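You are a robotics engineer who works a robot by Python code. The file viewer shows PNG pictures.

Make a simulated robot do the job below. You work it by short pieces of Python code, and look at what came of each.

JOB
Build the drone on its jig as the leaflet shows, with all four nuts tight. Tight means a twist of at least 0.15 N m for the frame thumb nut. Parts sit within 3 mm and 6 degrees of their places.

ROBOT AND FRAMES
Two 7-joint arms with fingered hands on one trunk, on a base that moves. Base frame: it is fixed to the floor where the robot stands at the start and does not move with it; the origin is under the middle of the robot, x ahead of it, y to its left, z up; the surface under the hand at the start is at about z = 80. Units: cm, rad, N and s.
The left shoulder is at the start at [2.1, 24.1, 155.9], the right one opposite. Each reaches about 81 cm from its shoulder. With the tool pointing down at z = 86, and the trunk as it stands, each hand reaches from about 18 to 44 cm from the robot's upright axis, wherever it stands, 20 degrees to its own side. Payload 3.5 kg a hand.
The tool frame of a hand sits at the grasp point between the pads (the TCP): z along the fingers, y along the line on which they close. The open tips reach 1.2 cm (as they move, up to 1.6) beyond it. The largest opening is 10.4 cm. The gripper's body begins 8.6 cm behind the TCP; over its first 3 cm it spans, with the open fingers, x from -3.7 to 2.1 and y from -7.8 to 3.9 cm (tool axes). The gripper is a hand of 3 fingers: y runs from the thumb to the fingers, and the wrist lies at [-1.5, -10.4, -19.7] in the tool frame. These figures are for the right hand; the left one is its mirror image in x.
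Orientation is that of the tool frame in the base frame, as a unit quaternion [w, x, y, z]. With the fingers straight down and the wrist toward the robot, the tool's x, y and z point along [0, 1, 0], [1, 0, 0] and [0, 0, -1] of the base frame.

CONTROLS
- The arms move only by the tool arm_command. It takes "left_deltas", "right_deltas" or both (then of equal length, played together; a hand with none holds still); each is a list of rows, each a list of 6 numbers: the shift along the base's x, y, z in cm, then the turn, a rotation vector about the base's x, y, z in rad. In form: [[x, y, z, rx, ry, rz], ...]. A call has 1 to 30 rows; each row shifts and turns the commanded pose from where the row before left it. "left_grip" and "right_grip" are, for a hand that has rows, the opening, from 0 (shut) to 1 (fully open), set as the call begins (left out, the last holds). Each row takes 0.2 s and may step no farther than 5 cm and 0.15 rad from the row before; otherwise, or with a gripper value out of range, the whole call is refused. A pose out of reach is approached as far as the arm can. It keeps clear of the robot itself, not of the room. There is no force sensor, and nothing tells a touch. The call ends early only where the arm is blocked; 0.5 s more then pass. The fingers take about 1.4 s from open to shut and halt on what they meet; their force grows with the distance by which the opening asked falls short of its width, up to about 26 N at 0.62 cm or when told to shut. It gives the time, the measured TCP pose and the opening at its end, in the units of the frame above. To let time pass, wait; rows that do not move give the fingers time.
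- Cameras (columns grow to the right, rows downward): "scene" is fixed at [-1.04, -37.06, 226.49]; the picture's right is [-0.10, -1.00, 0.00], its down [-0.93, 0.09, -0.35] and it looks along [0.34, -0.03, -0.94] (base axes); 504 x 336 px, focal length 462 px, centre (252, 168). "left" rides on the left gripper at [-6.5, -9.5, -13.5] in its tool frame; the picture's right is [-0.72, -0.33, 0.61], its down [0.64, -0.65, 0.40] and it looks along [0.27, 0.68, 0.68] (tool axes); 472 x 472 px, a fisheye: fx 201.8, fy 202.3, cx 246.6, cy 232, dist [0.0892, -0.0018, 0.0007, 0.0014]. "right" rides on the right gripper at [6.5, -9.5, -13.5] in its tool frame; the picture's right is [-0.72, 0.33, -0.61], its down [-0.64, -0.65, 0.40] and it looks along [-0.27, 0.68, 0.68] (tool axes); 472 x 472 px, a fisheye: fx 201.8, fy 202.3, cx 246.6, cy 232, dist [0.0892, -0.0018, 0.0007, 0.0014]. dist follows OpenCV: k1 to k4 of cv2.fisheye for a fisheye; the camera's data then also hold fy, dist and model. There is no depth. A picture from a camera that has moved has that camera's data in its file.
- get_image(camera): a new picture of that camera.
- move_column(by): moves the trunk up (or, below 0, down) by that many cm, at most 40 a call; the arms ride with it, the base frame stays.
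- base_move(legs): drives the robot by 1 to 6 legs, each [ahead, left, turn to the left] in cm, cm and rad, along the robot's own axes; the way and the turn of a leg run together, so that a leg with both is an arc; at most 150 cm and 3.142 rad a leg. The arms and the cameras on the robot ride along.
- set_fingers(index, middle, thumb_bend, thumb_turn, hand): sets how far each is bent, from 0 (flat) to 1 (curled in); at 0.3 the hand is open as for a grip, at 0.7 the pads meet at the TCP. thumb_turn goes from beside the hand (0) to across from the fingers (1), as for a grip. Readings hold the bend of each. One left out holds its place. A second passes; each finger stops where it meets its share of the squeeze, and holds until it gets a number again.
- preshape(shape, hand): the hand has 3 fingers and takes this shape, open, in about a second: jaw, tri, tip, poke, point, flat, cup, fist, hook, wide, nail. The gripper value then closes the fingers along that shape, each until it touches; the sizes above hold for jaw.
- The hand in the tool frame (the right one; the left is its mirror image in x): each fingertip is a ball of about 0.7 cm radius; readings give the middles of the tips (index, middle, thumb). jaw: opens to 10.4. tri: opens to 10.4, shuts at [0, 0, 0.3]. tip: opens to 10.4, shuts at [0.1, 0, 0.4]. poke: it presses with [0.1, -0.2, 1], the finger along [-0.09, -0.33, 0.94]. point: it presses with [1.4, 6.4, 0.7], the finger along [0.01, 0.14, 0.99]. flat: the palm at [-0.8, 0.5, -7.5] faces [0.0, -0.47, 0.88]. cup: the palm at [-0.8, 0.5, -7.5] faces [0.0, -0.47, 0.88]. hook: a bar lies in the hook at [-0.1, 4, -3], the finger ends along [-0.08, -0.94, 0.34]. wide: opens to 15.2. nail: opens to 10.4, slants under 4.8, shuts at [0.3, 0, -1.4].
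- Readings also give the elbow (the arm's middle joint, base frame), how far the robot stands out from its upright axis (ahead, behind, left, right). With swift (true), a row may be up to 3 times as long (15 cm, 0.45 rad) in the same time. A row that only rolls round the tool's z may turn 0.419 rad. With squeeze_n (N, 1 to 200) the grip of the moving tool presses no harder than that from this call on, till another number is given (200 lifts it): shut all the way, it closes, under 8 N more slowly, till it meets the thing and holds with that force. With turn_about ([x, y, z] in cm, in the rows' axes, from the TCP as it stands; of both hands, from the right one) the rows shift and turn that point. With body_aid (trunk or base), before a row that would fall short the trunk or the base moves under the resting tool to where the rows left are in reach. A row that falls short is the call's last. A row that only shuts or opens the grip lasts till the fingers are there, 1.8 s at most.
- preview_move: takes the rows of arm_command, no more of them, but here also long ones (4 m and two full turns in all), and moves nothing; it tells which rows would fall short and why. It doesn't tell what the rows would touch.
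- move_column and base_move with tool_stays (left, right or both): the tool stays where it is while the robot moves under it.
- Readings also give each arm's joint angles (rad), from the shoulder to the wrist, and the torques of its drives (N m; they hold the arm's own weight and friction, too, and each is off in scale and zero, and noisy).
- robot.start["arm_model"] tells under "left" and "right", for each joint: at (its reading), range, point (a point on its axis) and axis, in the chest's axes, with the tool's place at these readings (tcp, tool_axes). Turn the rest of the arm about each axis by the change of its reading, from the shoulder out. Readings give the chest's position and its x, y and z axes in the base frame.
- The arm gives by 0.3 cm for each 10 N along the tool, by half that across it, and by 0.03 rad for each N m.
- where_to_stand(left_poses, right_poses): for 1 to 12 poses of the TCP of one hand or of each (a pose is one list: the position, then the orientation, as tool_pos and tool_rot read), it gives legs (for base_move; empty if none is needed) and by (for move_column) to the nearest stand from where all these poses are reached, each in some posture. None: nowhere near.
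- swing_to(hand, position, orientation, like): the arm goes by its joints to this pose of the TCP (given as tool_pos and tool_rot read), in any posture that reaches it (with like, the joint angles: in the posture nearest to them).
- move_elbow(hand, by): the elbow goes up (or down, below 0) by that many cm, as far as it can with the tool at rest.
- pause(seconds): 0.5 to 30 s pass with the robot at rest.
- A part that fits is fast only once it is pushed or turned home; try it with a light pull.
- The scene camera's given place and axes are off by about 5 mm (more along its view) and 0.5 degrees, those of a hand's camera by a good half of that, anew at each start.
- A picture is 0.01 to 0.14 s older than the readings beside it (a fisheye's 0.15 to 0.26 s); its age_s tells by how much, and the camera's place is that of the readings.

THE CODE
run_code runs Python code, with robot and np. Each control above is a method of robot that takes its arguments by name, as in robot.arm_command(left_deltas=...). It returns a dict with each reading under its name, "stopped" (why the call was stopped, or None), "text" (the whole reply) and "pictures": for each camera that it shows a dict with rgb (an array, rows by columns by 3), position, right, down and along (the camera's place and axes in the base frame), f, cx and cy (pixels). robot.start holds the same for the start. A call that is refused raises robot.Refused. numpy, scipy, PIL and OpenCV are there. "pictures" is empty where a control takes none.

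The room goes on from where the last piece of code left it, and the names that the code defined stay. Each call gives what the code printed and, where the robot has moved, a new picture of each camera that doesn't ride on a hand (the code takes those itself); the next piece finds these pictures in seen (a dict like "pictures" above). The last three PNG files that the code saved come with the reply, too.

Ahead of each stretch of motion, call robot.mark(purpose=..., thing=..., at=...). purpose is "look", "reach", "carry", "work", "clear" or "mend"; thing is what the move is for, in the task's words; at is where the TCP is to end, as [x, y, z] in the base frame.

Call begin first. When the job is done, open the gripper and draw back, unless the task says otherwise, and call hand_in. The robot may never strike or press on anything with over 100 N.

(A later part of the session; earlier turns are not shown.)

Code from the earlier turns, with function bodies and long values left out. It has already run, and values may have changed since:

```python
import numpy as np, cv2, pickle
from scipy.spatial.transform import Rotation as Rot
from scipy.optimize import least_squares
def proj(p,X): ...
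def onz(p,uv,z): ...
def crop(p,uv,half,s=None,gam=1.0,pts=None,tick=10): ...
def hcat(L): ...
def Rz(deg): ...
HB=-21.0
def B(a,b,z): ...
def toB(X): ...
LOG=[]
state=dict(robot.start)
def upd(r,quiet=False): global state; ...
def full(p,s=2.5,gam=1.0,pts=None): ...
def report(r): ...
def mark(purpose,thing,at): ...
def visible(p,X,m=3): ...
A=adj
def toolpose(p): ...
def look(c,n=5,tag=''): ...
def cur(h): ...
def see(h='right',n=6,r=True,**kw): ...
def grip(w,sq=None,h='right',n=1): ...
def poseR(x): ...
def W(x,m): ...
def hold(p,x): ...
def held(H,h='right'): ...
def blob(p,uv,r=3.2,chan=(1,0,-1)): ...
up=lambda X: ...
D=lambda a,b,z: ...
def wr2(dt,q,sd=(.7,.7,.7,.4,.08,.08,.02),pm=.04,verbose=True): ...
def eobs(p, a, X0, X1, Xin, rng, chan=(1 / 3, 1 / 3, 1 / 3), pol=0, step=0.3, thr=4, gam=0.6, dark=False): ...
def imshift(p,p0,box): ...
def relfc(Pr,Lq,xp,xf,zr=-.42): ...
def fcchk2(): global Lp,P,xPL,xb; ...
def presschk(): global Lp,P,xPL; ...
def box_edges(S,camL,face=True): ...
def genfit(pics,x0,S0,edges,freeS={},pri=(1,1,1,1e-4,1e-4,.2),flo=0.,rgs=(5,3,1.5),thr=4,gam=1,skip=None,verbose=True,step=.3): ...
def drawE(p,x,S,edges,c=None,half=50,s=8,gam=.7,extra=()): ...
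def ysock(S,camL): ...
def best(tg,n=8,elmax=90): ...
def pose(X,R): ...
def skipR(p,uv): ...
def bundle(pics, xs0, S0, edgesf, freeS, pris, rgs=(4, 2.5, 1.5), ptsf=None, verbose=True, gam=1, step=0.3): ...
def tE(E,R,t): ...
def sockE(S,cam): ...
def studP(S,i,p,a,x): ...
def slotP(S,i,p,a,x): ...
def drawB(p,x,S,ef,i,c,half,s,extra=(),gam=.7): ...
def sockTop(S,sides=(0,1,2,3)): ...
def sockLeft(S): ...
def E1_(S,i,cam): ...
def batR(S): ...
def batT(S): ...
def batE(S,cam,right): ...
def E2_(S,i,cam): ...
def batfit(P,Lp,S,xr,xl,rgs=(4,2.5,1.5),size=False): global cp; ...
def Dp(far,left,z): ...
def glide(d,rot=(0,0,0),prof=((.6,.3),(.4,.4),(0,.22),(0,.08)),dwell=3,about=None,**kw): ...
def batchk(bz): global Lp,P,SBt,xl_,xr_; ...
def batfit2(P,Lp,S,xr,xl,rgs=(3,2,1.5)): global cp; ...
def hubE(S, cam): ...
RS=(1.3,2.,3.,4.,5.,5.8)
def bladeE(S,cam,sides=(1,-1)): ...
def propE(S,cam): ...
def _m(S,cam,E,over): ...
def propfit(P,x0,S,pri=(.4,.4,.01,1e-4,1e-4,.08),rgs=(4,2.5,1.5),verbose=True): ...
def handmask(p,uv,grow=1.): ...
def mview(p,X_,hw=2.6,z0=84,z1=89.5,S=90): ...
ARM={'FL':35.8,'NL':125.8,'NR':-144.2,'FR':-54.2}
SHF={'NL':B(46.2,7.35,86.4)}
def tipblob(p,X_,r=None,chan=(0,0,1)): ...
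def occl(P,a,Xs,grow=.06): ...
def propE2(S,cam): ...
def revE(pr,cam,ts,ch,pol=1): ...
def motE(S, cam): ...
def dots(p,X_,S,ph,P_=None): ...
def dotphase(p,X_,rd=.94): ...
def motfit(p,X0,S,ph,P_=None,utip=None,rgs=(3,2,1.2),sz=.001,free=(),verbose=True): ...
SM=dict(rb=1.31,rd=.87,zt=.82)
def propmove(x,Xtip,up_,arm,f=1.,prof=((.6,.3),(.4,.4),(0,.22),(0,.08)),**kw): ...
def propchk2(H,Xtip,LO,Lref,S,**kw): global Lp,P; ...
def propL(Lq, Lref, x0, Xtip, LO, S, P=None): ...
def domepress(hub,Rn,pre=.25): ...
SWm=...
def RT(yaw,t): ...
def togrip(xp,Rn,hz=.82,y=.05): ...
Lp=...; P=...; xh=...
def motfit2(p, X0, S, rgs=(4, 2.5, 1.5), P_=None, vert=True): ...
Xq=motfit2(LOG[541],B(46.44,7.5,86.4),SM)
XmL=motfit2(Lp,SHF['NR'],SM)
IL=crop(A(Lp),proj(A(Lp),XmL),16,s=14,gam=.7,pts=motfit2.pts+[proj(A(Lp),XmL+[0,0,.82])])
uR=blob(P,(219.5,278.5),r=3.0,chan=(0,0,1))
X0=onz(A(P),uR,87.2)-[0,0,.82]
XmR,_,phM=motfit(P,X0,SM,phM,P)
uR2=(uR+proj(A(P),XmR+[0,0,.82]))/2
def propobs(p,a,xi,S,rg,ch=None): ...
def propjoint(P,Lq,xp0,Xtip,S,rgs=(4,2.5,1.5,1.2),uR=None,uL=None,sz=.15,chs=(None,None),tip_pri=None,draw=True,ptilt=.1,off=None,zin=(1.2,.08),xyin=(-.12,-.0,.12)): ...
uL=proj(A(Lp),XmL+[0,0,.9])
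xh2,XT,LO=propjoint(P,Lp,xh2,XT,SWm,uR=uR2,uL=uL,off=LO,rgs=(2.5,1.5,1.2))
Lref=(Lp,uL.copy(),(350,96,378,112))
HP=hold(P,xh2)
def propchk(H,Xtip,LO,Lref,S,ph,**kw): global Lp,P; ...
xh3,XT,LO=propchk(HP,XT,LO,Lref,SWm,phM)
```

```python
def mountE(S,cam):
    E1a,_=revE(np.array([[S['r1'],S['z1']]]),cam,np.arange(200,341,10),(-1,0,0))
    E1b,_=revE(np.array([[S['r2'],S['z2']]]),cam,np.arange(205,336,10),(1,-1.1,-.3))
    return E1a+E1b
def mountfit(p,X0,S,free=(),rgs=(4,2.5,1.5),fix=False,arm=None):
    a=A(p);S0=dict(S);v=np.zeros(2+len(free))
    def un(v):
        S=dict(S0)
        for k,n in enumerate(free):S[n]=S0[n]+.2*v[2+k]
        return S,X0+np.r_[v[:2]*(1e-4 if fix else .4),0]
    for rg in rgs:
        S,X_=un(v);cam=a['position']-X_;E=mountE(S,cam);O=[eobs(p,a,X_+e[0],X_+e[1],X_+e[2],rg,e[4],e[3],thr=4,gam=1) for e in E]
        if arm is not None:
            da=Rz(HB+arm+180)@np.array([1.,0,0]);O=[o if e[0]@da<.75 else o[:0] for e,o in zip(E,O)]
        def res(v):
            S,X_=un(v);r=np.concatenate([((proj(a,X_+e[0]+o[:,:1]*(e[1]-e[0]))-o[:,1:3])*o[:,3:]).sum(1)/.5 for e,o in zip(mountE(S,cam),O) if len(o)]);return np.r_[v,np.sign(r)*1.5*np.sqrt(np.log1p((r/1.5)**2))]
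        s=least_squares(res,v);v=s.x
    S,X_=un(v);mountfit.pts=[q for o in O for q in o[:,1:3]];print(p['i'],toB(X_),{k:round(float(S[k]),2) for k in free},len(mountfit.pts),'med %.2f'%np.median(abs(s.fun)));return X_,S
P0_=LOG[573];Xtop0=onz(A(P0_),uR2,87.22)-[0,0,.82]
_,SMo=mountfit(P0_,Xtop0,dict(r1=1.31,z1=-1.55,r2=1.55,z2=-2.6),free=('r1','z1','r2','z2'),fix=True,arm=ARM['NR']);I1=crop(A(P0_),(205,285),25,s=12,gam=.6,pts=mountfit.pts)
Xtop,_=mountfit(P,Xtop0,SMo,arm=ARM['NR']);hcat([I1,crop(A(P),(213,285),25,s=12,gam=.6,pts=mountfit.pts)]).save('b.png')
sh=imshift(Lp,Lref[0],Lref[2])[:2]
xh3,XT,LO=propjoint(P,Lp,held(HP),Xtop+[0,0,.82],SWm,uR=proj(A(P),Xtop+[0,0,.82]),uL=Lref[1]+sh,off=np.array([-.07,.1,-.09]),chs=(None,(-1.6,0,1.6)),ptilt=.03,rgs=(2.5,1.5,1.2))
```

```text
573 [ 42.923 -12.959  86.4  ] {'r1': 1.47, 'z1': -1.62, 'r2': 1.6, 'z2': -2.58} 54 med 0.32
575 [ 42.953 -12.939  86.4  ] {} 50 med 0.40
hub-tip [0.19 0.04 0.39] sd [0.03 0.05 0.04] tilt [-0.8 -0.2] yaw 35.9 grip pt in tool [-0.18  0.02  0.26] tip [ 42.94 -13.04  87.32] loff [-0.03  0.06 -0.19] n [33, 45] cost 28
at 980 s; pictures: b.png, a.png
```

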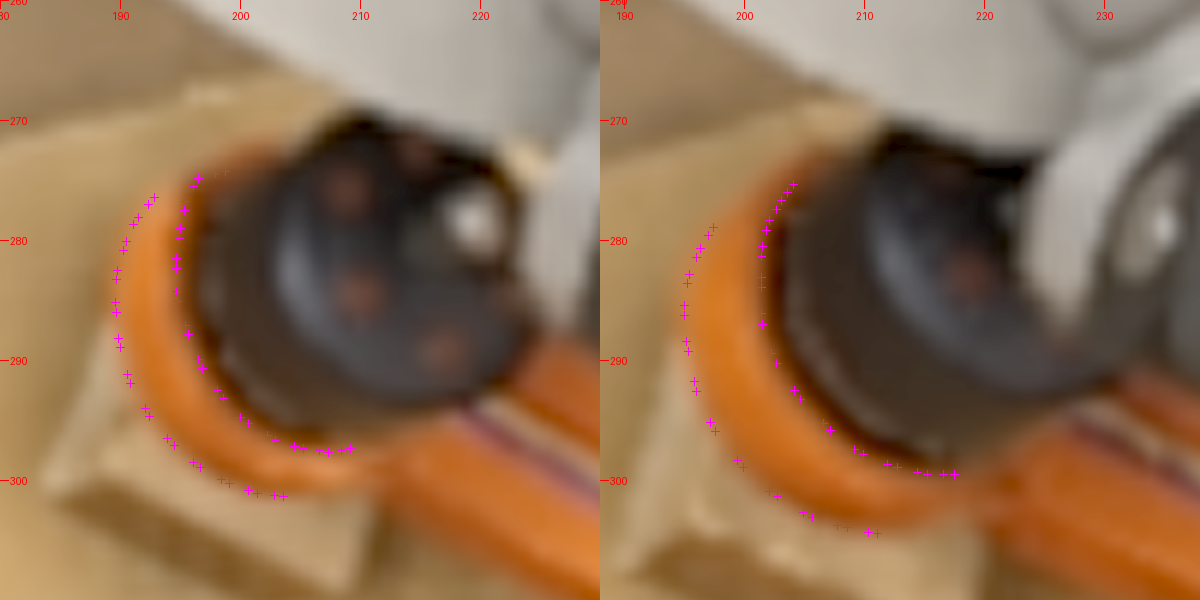

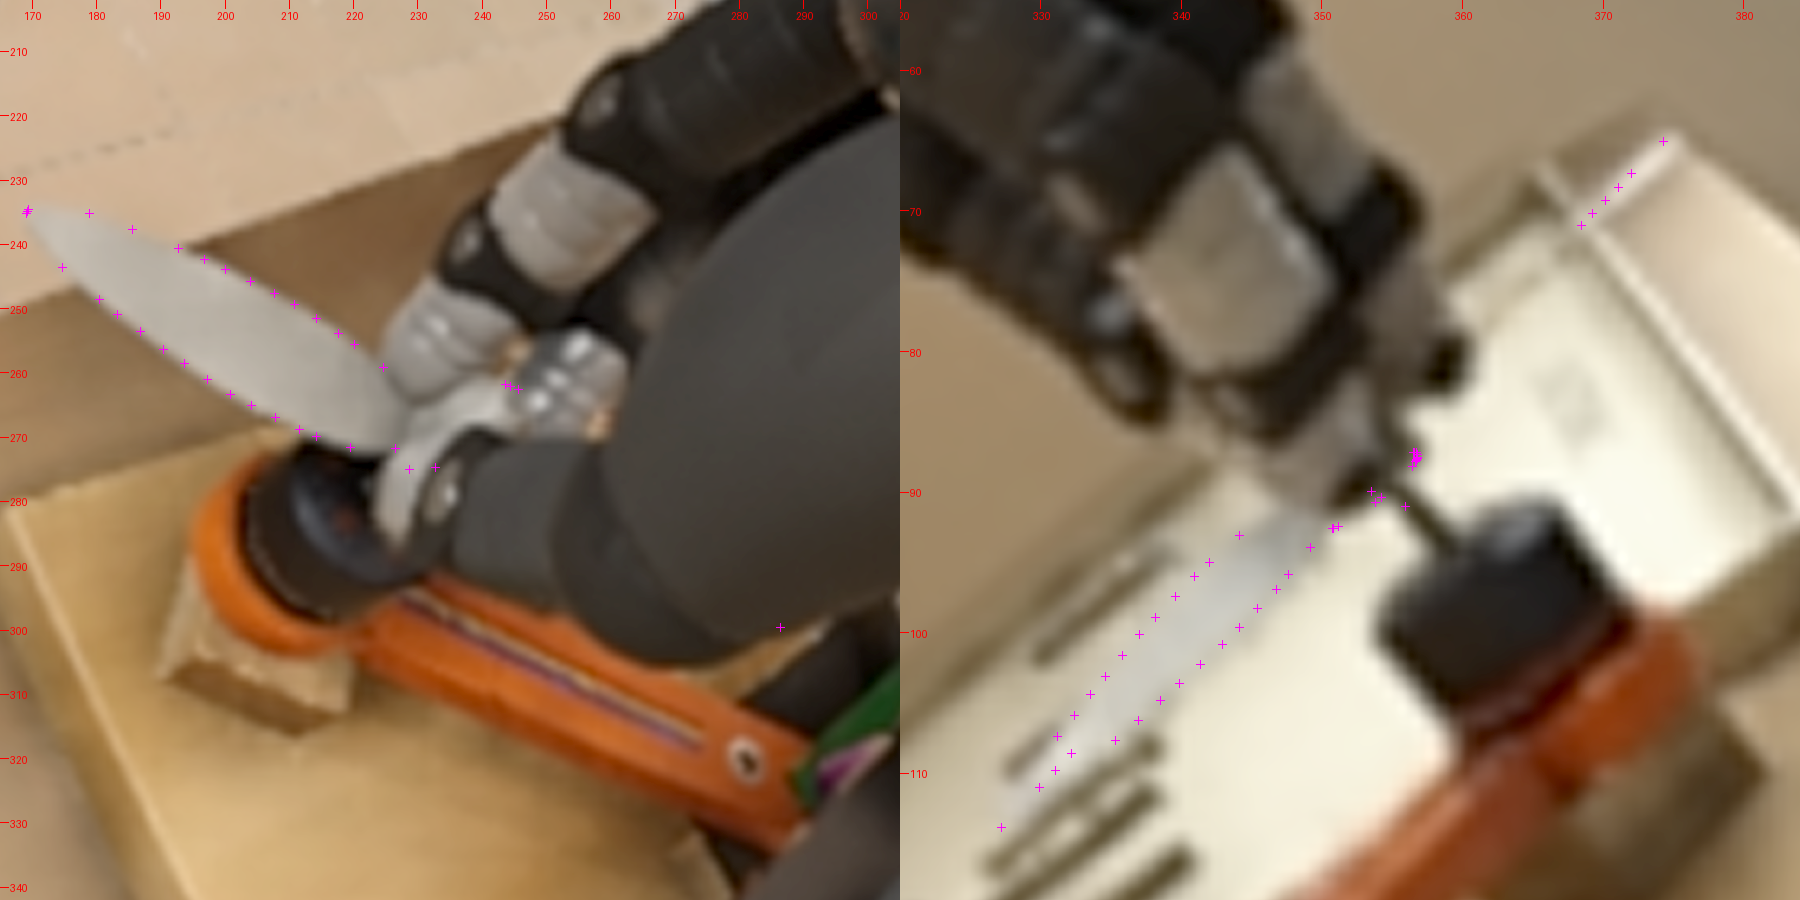

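```python
tb=np.array(state['right_joint torques']);HP=hold(P,xh3);mark('work','white propeller',cur('right')[0]-[0,0,1.1])
glide(D(-.11,-.06,-.75),prof=((1,.15),(0,.3),(0,.35),(0,.2)))
def propchk2(H,Xtip,LO,Lref,S,arm=None,**kw):
    global P,Lp
    P=see('right',r=False);Lp=see('left',r=False)
    Lq,uL0,box=Lref;sh=imshift(Lp,Lq,box)[:2];print('left shift',sh.round(2));uR=False;tpri=(.08,.08,.1)
    if arm is not None:
        Xt_,_=mountfit(P,Xtip-[0,0,.82],SMo,arm=arm);Xtip=Xt_+[0,0,.82];uR=proj(A(P),Xtip);tpri=None
    out=propjoint(P,Lp,held(H),Xtip,S,uR=uR,uL=uL0+sh,off=LO,tip_pri=tpri,**kw)
    wr2(np.array(state['right_joint torques'])-tb,state['right_joint angles']);print(state['right_fingertips'],toB(cur('right')[0]));return out
xh4,_,_=propchk2(HP,XT,LO,Lref,SWm,arm=ARM['NR'],chs=(None,(-1.6,0,1.6)),ptilt=.04,rgs=(2.5,1.5,1.2),zin=(1.1,.2))
```

```text
left shift [0.08 0.08]
577 [ 42.868 -13.237  86.503] {} 52 med 0.39
hub-tip [ 0.14  0.02 -0.28] sd [0.04 0.06 0.04] tilt [-4.8 -7.5] yaw 36.0 grip pt in tool [-0.19  0.09  0.21] tip [ 42.87 -13.19  87.28] loff [-0.01  0.2  -0.06] n [29, 48] cost 28
F [-2.3 -1.1 -2.8] M [-0.    -0.001  0.051] sdMz 0.047 res [ 0.27 -0.36 -0.13  0.22 -0.03 -0.01  0.  ]
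[[0.82, 0.37, 0.4], [-0.82, 0.93, 0.37], [-0.04, -0.7, 0.16]] [ 42.793 -13.302  88.015]
at 981 s; pictures: scene, a.png
```

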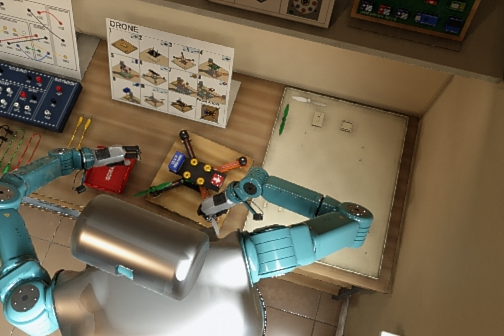

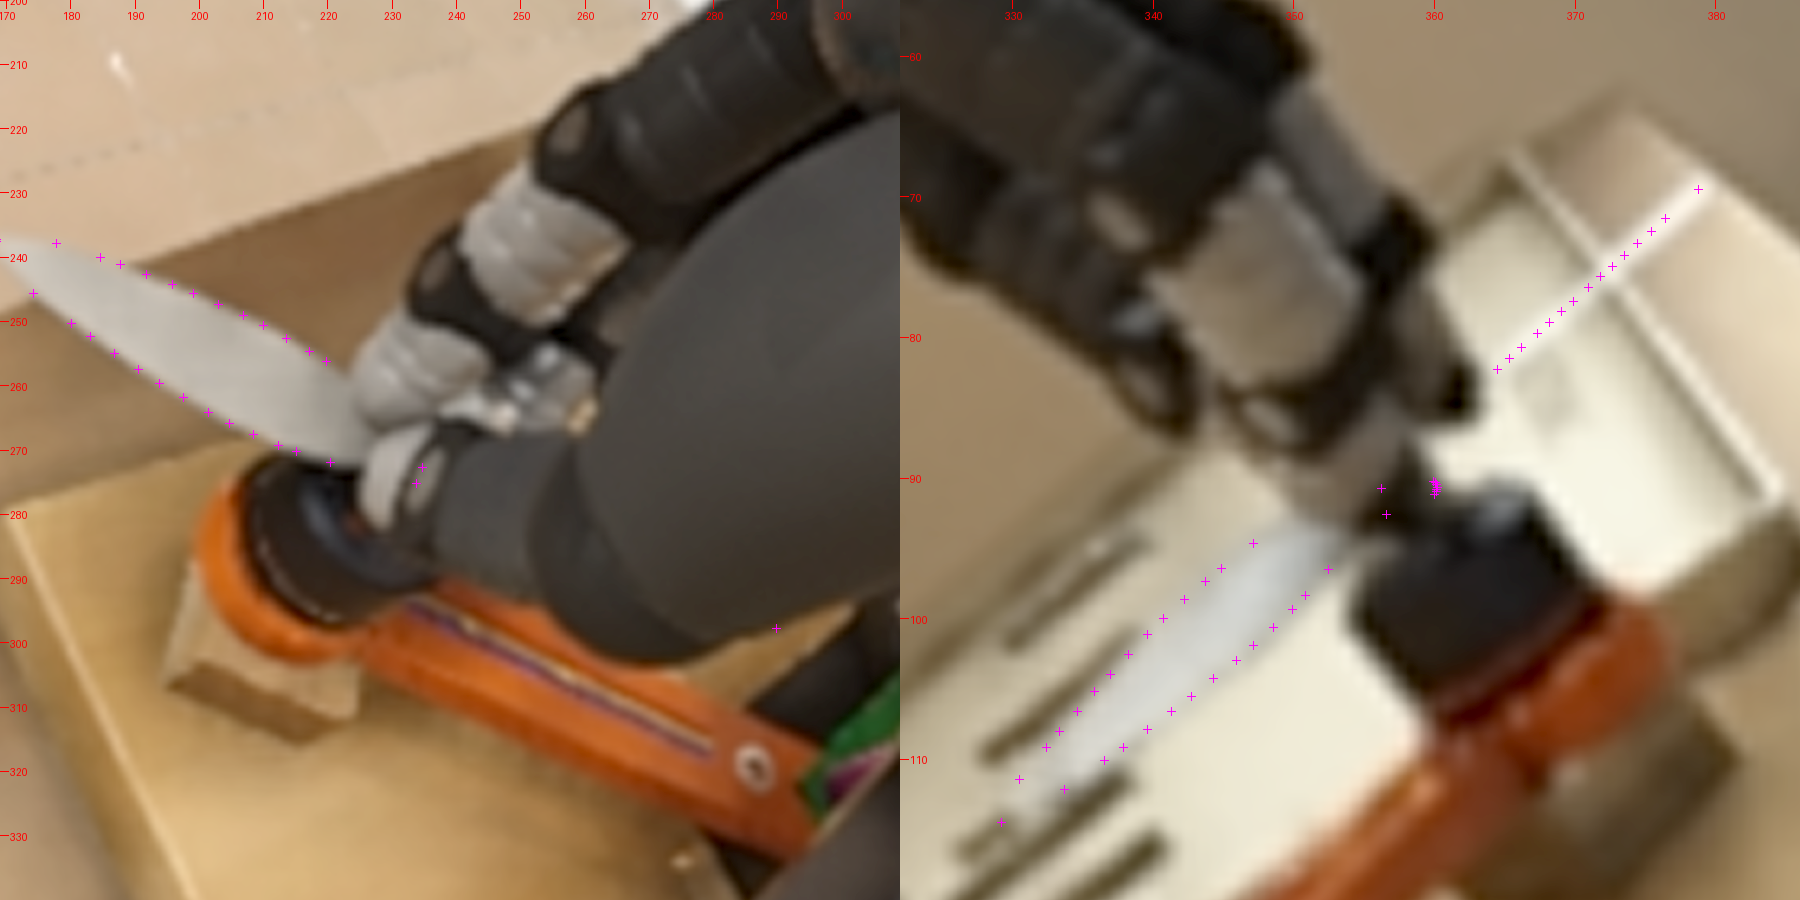

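```python
report(upd(robot.arm_command(right_deltas=[[0,0,.08,0,0,0]]+[[0.]*6]*4,right_grip=1.7/10.4)))
x0=xh4.copy();x0[3:5]*=.3;x0[2]-=.15;H_=hold(look('right',1),x0)
xh5,XT5,LO5=propchk2(H_,XT,LO,Lref,SWm,arm=ARM['NR'],chs=(None,(-1.6,0,1.6)),ptilt=.06,rgs=(4,2.5,1.5,1.2),zin=None)
```

```text
left shift [0.02 0.08]
580 [ 42.858 -13.253  86.503] {} 50 med 0.47
hub-tip [ 0.08  0.04 -0.7 ] sd [0.03 0.05 0.04] tilt [0.3 0.3] yaw 33.9 grip pt in tool [-0.29  0.02  0.72] tip [ 42.86 -13.12  87.19] loff [-0.01  0.1   0.05] n [45, 33] cost 20
F [-0.4  0.7 -0.1] M [0.003 0.004 0.088] sdMz 0.047 res [ 0.47 -0.4   0.01 -0.13  0.   -0.01  0.  ]
[[0.86, 1.54, 0.4], [-0.88, 1.64, 0.44], [0.01, -1.65, 0.24]] [ 42.792 -13.331  88.037]
at 983 s; pictures: scene, a.png
```

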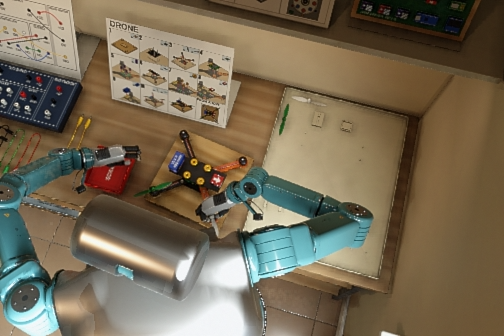

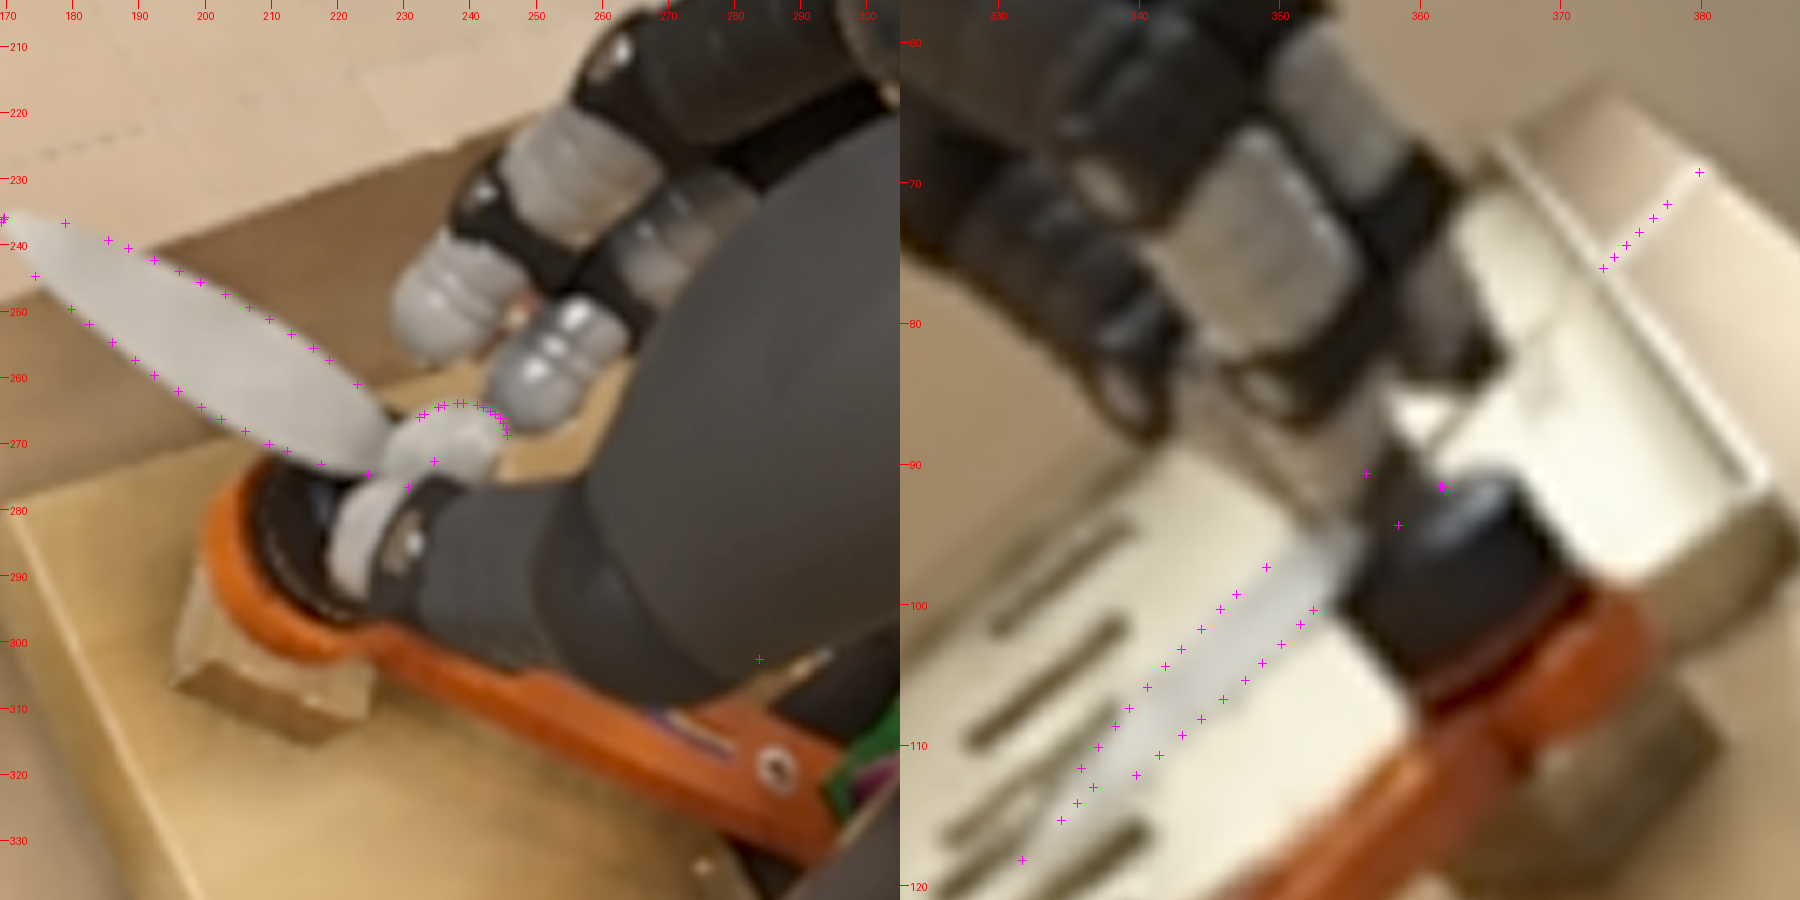

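```python
X,R=cur('right');Rn=RT(119,3.5);hub=xh5[:3]
Xn=hub+[0,0,1.0]-Rn@np.array([-.1,.03,.35]);print(toB(Xn-X))
glide(Xn-X,rot=Rot.from_matrix(Rn@R.T).as_rotvec(),prof=((.5,.3),(.5,.7)),dwell=1)
grip(0,sq=18,n=1);tb=np.array(state['right_joint torques']);Lq0=see('left',r=False)
glide(np.array([0,0,-.6]),prof=((0,.35),(0,.35),(0,.3)))
H_=hold(look('right',1),xh5)
xh6,XT6,LO6=propchk2(H_,XT5,LO5,Lref,SWm,arm=ARM['NR'],chs=(None,(-1.6,0,1.6)),ptilt=.03,rgs=(4,2.5,1.5,1.2),zin=None)
```

```text
[ 0.088  0.161 -0.195]
width 0.56 [[0.91, 0.73, 0.46], [-0.82, 1.02, 0.38], [0.01, -1.37, 0.29]] [0.69, 0.67, 0.67, 1.0] t 985.0
left shift [-0.19  0.27]
584 [ 42.827 -13.109  86.374] {} 54 med 0.28
hub-tip [ 0.13  0.07 -0.67] sd [0.04 0.05 0.04] tilt [0.5 0.7] yaw 35.5 grip pt in tool [-0.13 -0.06  0.36] tip [ 42.83 -13.14  87.23] loff [ 0.08  0.18 -0.05] n [34, 36] cost 9
F [  0.6   4.  -12.9] M [-0.001 -0.012 -0.02 ] sdMz 0.040 res [-0.46  0.31 -0.87  0.76 -0.07  0.01  0.  ]
[[0.84, 0.66, 0.39], [-0.99, 0.78, 0.31], [-0.04, -1.14, 0.37]] [ 42.838 -13.119  87.744]
at 986 s; pictures: scene, a.png
```

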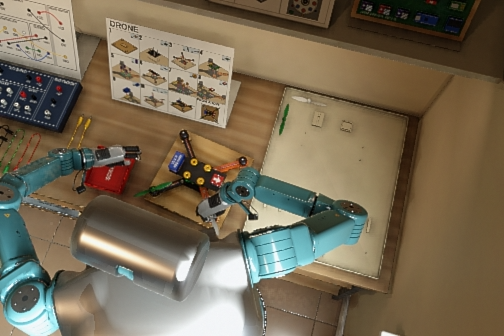

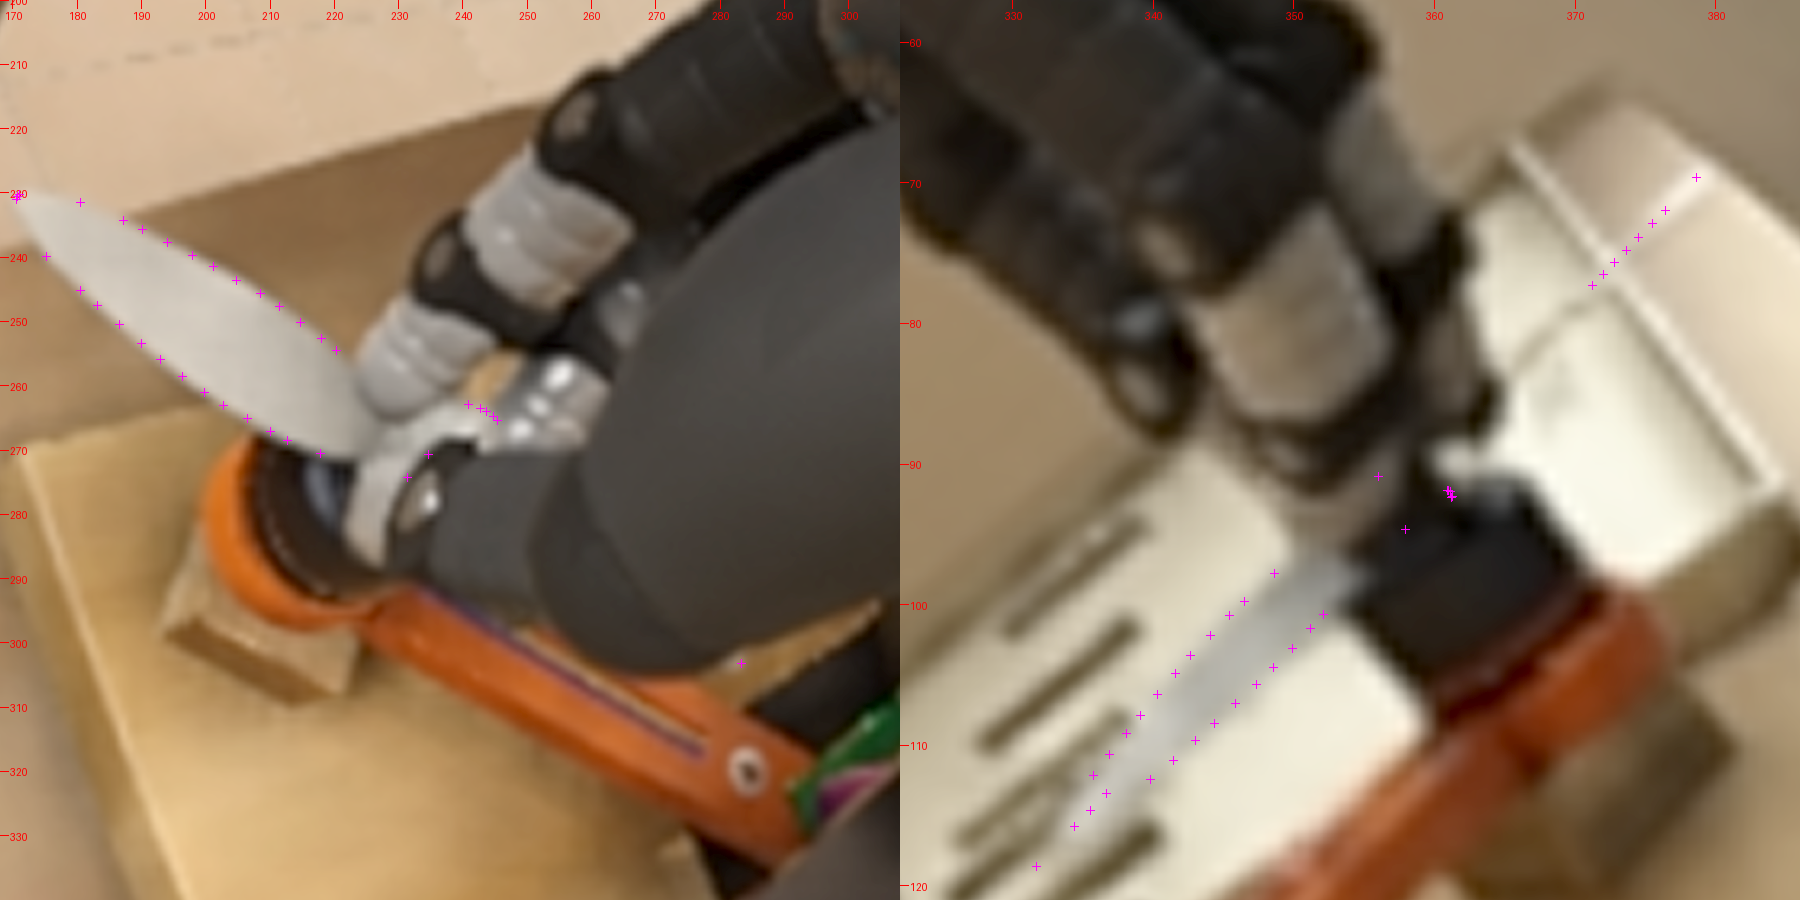

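```python
Lq1=Lp;Pq1=P
glide(np.array([0,0,.85]),prof=((0,.4),(0,.35),(0,.25)))
H_=hold(look('right',1),xh6+up([0,0,.1]))
xh7,XT7,LO7=propchk2(H_,XT6,LO6,Lref,SWm,arm=ARM['NR'],chs=(None,(-1.6,0,1.6)),ptilt=.03,rgs=(4,2.5,1.5,1.2),zin=None)
hcat([crop(dict(A(Lq1),rgb=q['rgb']),(355,95),30,s=10,gam=.7) for q in(Lq0,Lq1,Lp)]).save('b.png')
```

```text
left shift [0.07 0.05]
587 [ 42.879 -12.934  86.41 ] {} 54 med 0.37
hub-tip [ 0.1  -0.04 -0.6 ] sd [0.04 0.05 0.04] tilt [1.  1.4] yaw 34.8 grip pt in tool [-0.14  0.02  0.64] tip [ 42.88 -12.93  87.22] loff [ 0.06  0.25 -0.01] n [33, 35] cost 14
F [-0.3  1.6  2.7] M [-0.001  0.004 -0.053] sdMz 0.039 res [ 0.25  0.5  -0.06 -0.34  0.04  0.02 -0.  ]
[[0.84, 0.66, 0.39], [-0.99, 0.78, 0.31], [0.04, -0.99, 0.27]] [ 42.91  -13.102  88.074]
at 988 s; pictures: scene, a.png, b.png
```

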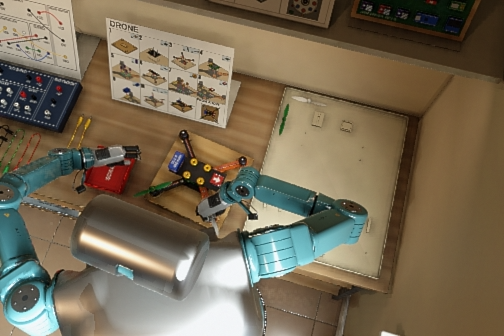

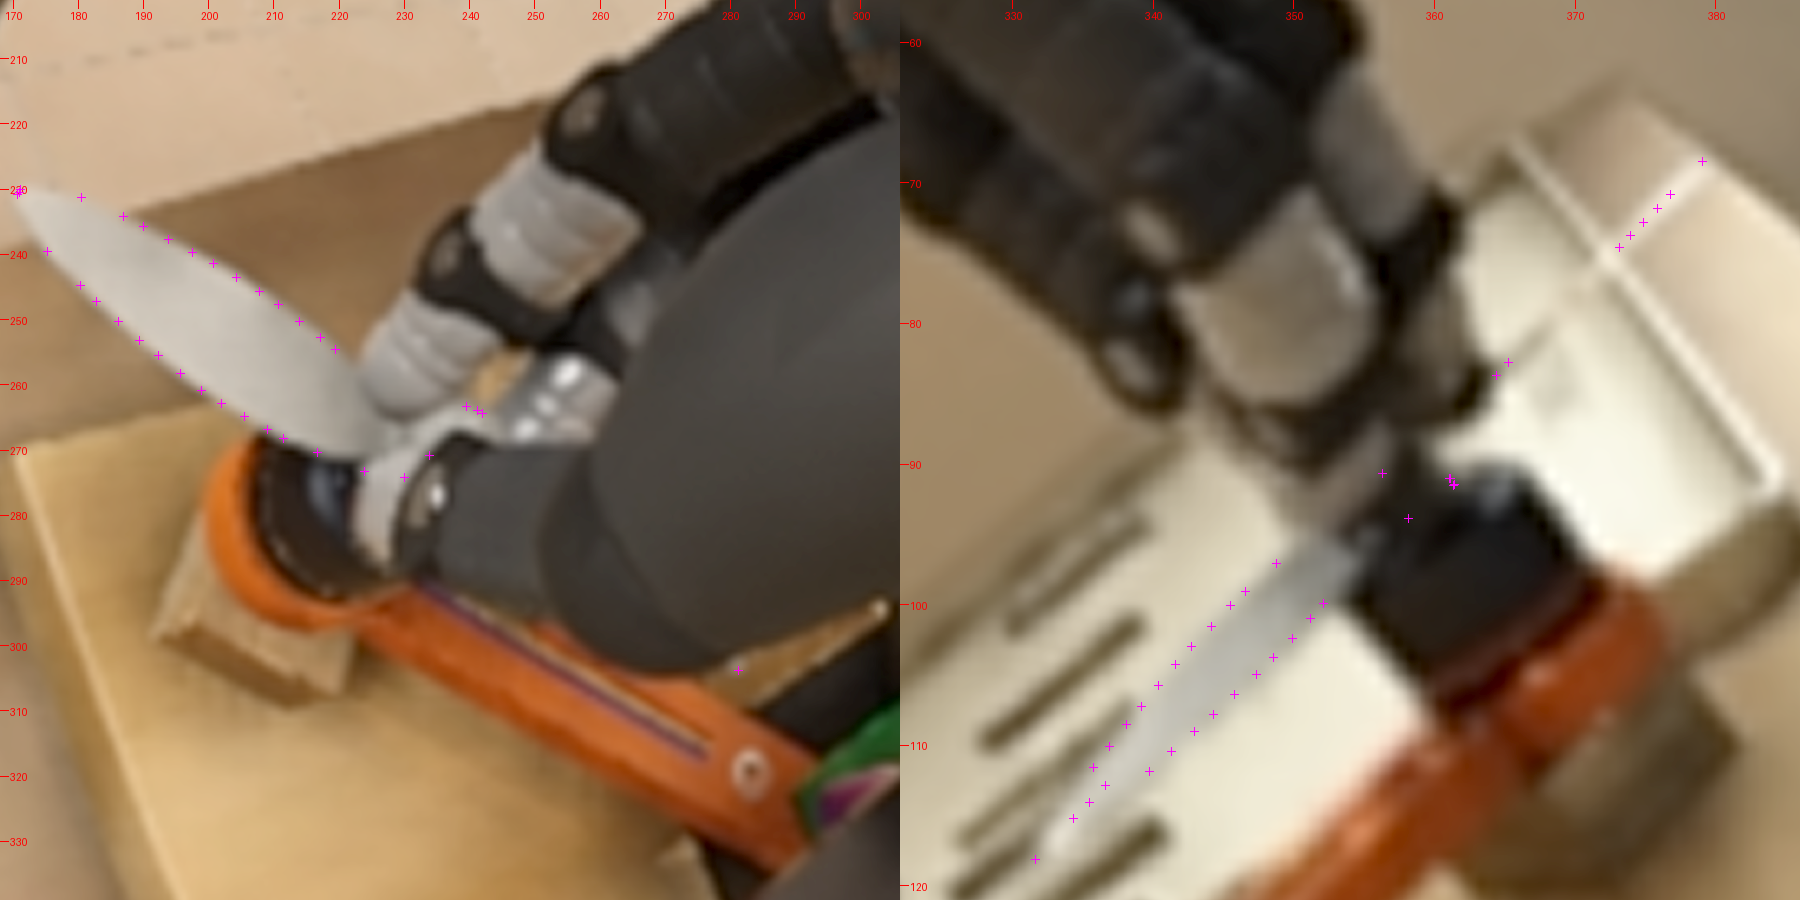

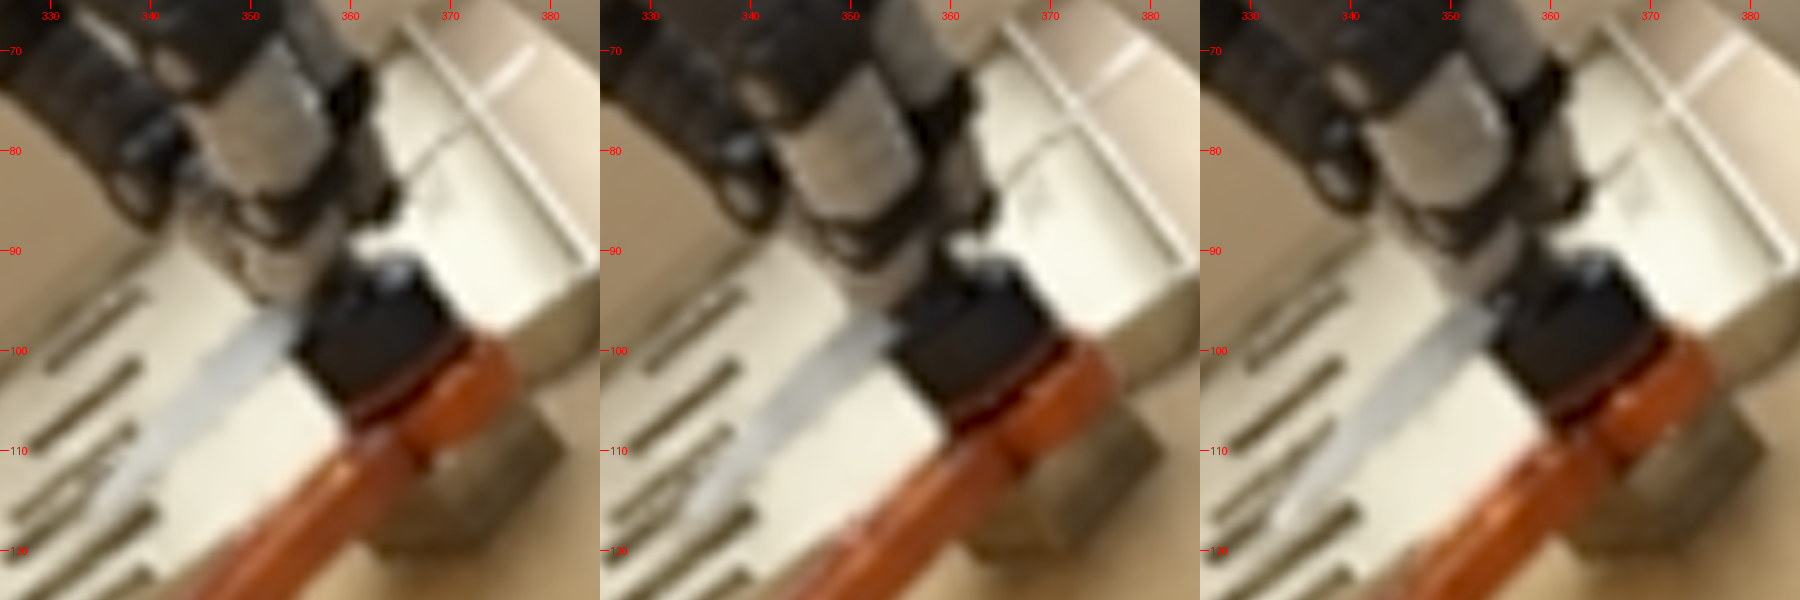

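```python
c_=[]
for p in LOG:
    if p['cam']=='scene':continue
    a=A(p)
    for nm,tg in(('trunk',B(22,-14,85)),('base',B(25,-14,20))):
        if visible(a,np.array([tg])):c_.append((nm,p['i'],p['cam'][0],tuple(toB(a['position']).round(0))))
print([c for c in c_ if c[0]=='trunk'][::4]);print([c for c in c_ if c[0]=='base' and c[3][0]<40][:30])
hcat([full(P,s=1.9,gam=.7),full(LOG[391],s=1.9,gam=.7)]).save('a.png')
print(HB,toB(np.array([8.36,-19.46,0])))
```

```text
[('trunk', 1, 'l', (np.float64(21.0), np.float64(-3.0), np.float64(123.0))), ('trunk', 98, 'r', (np.float64(50.0), np.float64(-22.0), np.float64(102.0))), ('trunk', 106, 'r', (np.float64(46.0), np.float64(-45.0), np.float64(97.0))), ('trunk', 112, 'r', (np.float64(65.0), np.float64(-10.0), np.float64(102.0))), ('trunk', 184, 'r', (np.float64(65.0), np.float64(-1.0), np.float64(102.0))), ('trunk', 226, 'r', (np.float64(65.0), np.float64(-3.0), np.float64(102.0))), ('trunk', 235, 'r', (np.float64(57.0), np.float64(-11.0), np.float64(101.0))), ('trunk', 251, 'r', (np.float64(65.0), np.float64(-7.0), np.float64(103.0))), ('trunk', 263, 'r', (np.float64(65.0), np.float64(-7.0), np.float64(101.0))), ('trunk', 275, 'r', (np.float64(65.0), np.float64(-7.0), np.float64(101.0))), ('trunk', 283, 'r', (np.float64(65.0), np.float64(-7.0), np.float64(101.0))), ('trunk', 287, 'r', (np.float64(65.0), np.float64(-7.0), np.float64(101.0))), ('trunk', 291, 'r', (np.float64(61.0), np.float64(-14.0), np.float64(101.0))), ('trunk', 299, 'r', (np.float64(65.0), np.float64(-7.0), np.float64(101.0))), ('trunk', 304, 'r', (np.float64(65.0), np.float64(-7.0), np.float64(101.0))), ('trunk', 320, 'r', (np.float64(69.0), np.float64(-8.0), np.float64(102.0))), ('trunk', 328, 'r', (np.float64(69.0), np.float64(-8.0), np.float64(101.0))),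 ('trunk', 366, 'r', (np.float64(66.0), np.float64(-14.0), np.float64(101.0))), ('trunk', 375, 'r', (np.float64(66.0), np.float64(-13.0), np.float64(101.0))), ('trunk', 384, 'r', (np.float64(68.0), np.float64(-11.0), np.float64(101.0))), ('trunk', 389, 'r', (np.float64(57.0), np.float64(-18.0), np.float64(101.0))), ('trunk', 395, 'r', (np.float64(63.0), np.float64(-17.0), np.float64(101.0))), ('trunk', 404, 'r', (np.float64(63.0), np.float64(-17.0), np.float64(101.0))), ('trunk', 412, 'r', (np.float64(58.0), np.float64(-16.0), np.float64(103.0))), ('trunk', 432, 'r', (np.float64(69.0), np.float64(-4.0), np.float64(101.0))), ('trunk', 442, 'r', (np.float64(69.0), np.float64(-4.0), np.float64(102.0))), ('trunk', 450, 'r', (np.float64(69.0), np.float64(-4.0), np.float64(101.0))), ('trunk', 462, 'r', (np.float64(69.0), np.float64(-4.0), np.float64(102.0))), ('trunk', 469, 'r', (np.float64(59.0), np.float64(-11.0), np.float64(103.0))), ('trunk', 474, 'r', (np.float64(57.0), np.float64(-12.0), np.float64(102.0))), ('trunk', 577, 'r', (np.float64(43.0), np.float64(-26.0), np.float64(99.0))), ('trunk', 584, 'r', (np.float64(43.0), np.float64(-25.0), np.float64(100.0)))]
[('base', 1, 'l', (np.float64(21.0), np.float64(-3.0), np.float64(123.0))), ('base', 2, 'r', (np.float64(37.0), np.float64(-28.0), np.float64(124.0))), ('base', 3, 'l', (np.float64(36.0), np.float64(-15.0), np.float64(123.0))), ('base', 54, 'r', (np.float64(37.0), np.float64(3.0), np.float64(103.0))), ('base', 57, 'r', (np.float64(37.0), np.float64(3.0), np.float64(103.0))), ('base', 58, 'r', (np.float64(37.0), np.float64(4.0), np.float64(102.0))), ('base', 60, 'r', (np.float64(37.0), np.float64(4.0), np.float64(101.0))), ('base', 62, 'r', (np.float64(38.0), np.float64(3.0), np.float64(103.0))), ('base', 64, 'r',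 (np.float64(37.0), np.float64(4.0), np.float64(101.0))), ('base', 66, 'r', (np.float64(37.0), np.float64(4.0), np.float64(98.0))), ('base', 68, 'r', (np.float64(37.0), np.float64(4.0), np.float64(97.0))), ('base', 70, 'r', (np.float64(37.0), np.float64(4.0), np.float64(105.0))), ('base', 154, 'r', (np.float64(32.0), np.float64(-55.0), np.float64(97.0))), ('base', 156, 'r', (np.float64(32.0), np.float64(-55.0), np.float64(95.0))), ('base', 157, 'r', (np.float64(32.0), np.float64(-55.0), np.float64(97.0))), ('base', 176, 'r', (np.float64(31.0), np.float64(-51.0), np.float64(96.0))), ('base', 178, 'r', (np.float64(32.0), np.float64(-51.0), np.float64(94.0))), ('base', 179, 'r', (np.float64(32.0), np.float64(-51.0), np.float64(96.0))), ('base', 247, 'r', (np.float64(37.0), np.float64(-56.0), np.float64(95.0))), ('base', 248, 'r', (np.float64(37.0), np.float64(-56.0), np.float64(96.0))), ('base', 540, 'r', (np.float64(35.0), np.float64(7.0), np.float64(103.0))), ('base', 548, 'r', (np.float64(35.0), np.float64(7.0), np.float64(102.0))), ('base', 550, 'r', (np.float64(35.0), np.float64(7.0), np.float64(101.0))), ('base', 552, 'r', (np.float64(35.0), np.float64(7.0), np.float64(100.0))), ('base', 554, 'r', (np.float64(36.0), np.float64(7.0), np.float64(103.0))), ('base', 556, 'r', (np.float64(36.0), np.float64(7.0), np.float64(101.0))), ('base', 558, 'r', (np.float64(36.0), np.float64(7.0), np.float64(103.0))), ('base', 560, 'r', (np.float64(36.0), np.float64(7.0), np.float64(103.0))), ('base', 562, 'r', (np.float64(36.0), np.float64(7.0), np.float64(103.0))), ('base', 564, 'r', (np.float64(36.0), np.float64(7.0), np.float64(103.0)))]
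-21.0 [ 14.779 -15.172   0.   ]
at 988 s; pictures: a.png
```

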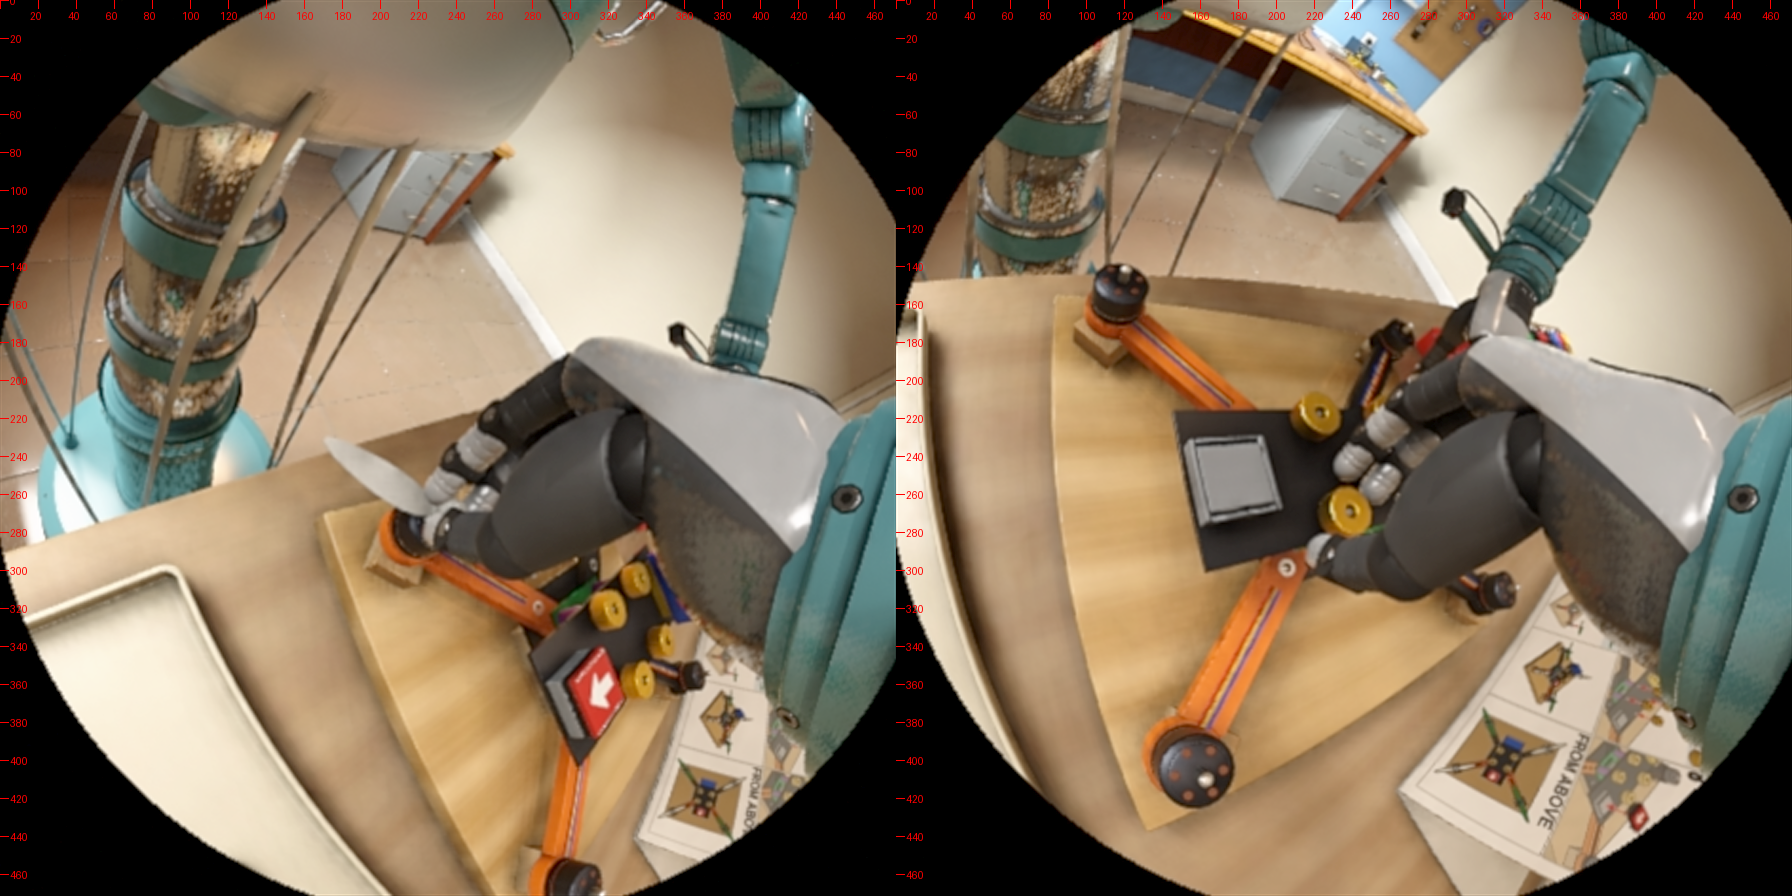

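```python
import inspect
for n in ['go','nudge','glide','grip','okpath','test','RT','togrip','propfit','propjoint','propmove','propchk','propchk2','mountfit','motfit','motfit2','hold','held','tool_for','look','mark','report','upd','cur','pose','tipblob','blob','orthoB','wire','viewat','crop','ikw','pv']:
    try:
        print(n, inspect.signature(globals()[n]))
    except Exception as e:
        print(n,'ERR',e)
report()
```

```text
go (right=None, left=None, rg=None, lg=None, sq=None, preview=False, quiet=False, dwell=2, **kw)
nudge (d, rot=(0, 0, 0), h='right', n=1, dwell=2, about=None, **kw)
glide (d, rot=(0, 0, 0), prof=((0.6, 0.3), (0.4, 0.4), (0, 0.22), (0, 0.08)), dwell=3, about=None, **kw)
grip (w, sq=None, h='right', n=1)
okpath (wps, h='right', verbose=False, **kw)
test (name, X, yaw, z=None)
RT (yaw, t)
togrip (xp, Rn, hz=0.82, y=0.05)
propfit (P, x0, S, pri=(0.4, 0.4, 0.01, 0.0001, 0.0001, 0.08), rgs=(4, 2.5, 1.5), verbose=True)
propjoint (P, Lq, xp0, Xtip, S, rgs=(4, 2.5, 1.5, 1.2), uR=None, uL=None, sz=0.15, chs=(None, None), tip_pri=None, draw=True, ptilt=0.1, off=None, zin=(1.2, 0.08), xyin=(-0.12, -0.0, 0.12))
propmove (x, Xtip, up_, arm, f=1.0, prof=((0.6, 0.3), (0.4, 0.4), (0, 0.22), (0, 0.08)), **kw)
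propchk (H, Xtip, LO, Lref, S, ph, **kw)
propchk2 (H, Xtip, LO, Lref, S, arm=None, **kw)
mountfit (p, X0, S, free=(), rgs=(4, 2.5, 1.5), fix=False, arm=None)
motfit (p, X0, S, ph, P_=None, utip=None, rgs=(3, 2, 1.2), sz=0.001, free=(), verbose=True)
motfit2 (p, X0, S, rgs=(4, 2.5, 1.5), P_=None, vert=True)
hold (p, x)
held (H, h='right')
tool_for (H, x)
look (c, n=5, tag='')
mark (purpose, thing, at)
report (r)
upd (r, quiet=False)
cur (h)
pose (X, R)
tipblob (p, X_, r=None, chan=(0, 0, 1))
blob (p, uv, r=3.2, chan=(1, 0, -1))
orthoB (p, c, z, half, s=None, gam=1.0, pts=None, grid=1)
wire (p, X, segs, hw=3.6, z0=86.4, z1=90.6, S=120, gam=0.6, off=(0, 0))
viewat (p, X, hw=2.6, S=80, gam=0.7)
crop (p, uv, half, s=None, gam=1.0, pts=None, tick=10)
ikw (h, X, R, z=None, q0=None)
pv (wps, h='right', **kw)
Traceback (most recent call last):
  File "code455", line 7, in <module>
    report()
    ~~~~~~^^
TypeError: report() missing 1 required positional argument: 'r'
at 988 s; pictures: none, as the robot has not moved
```

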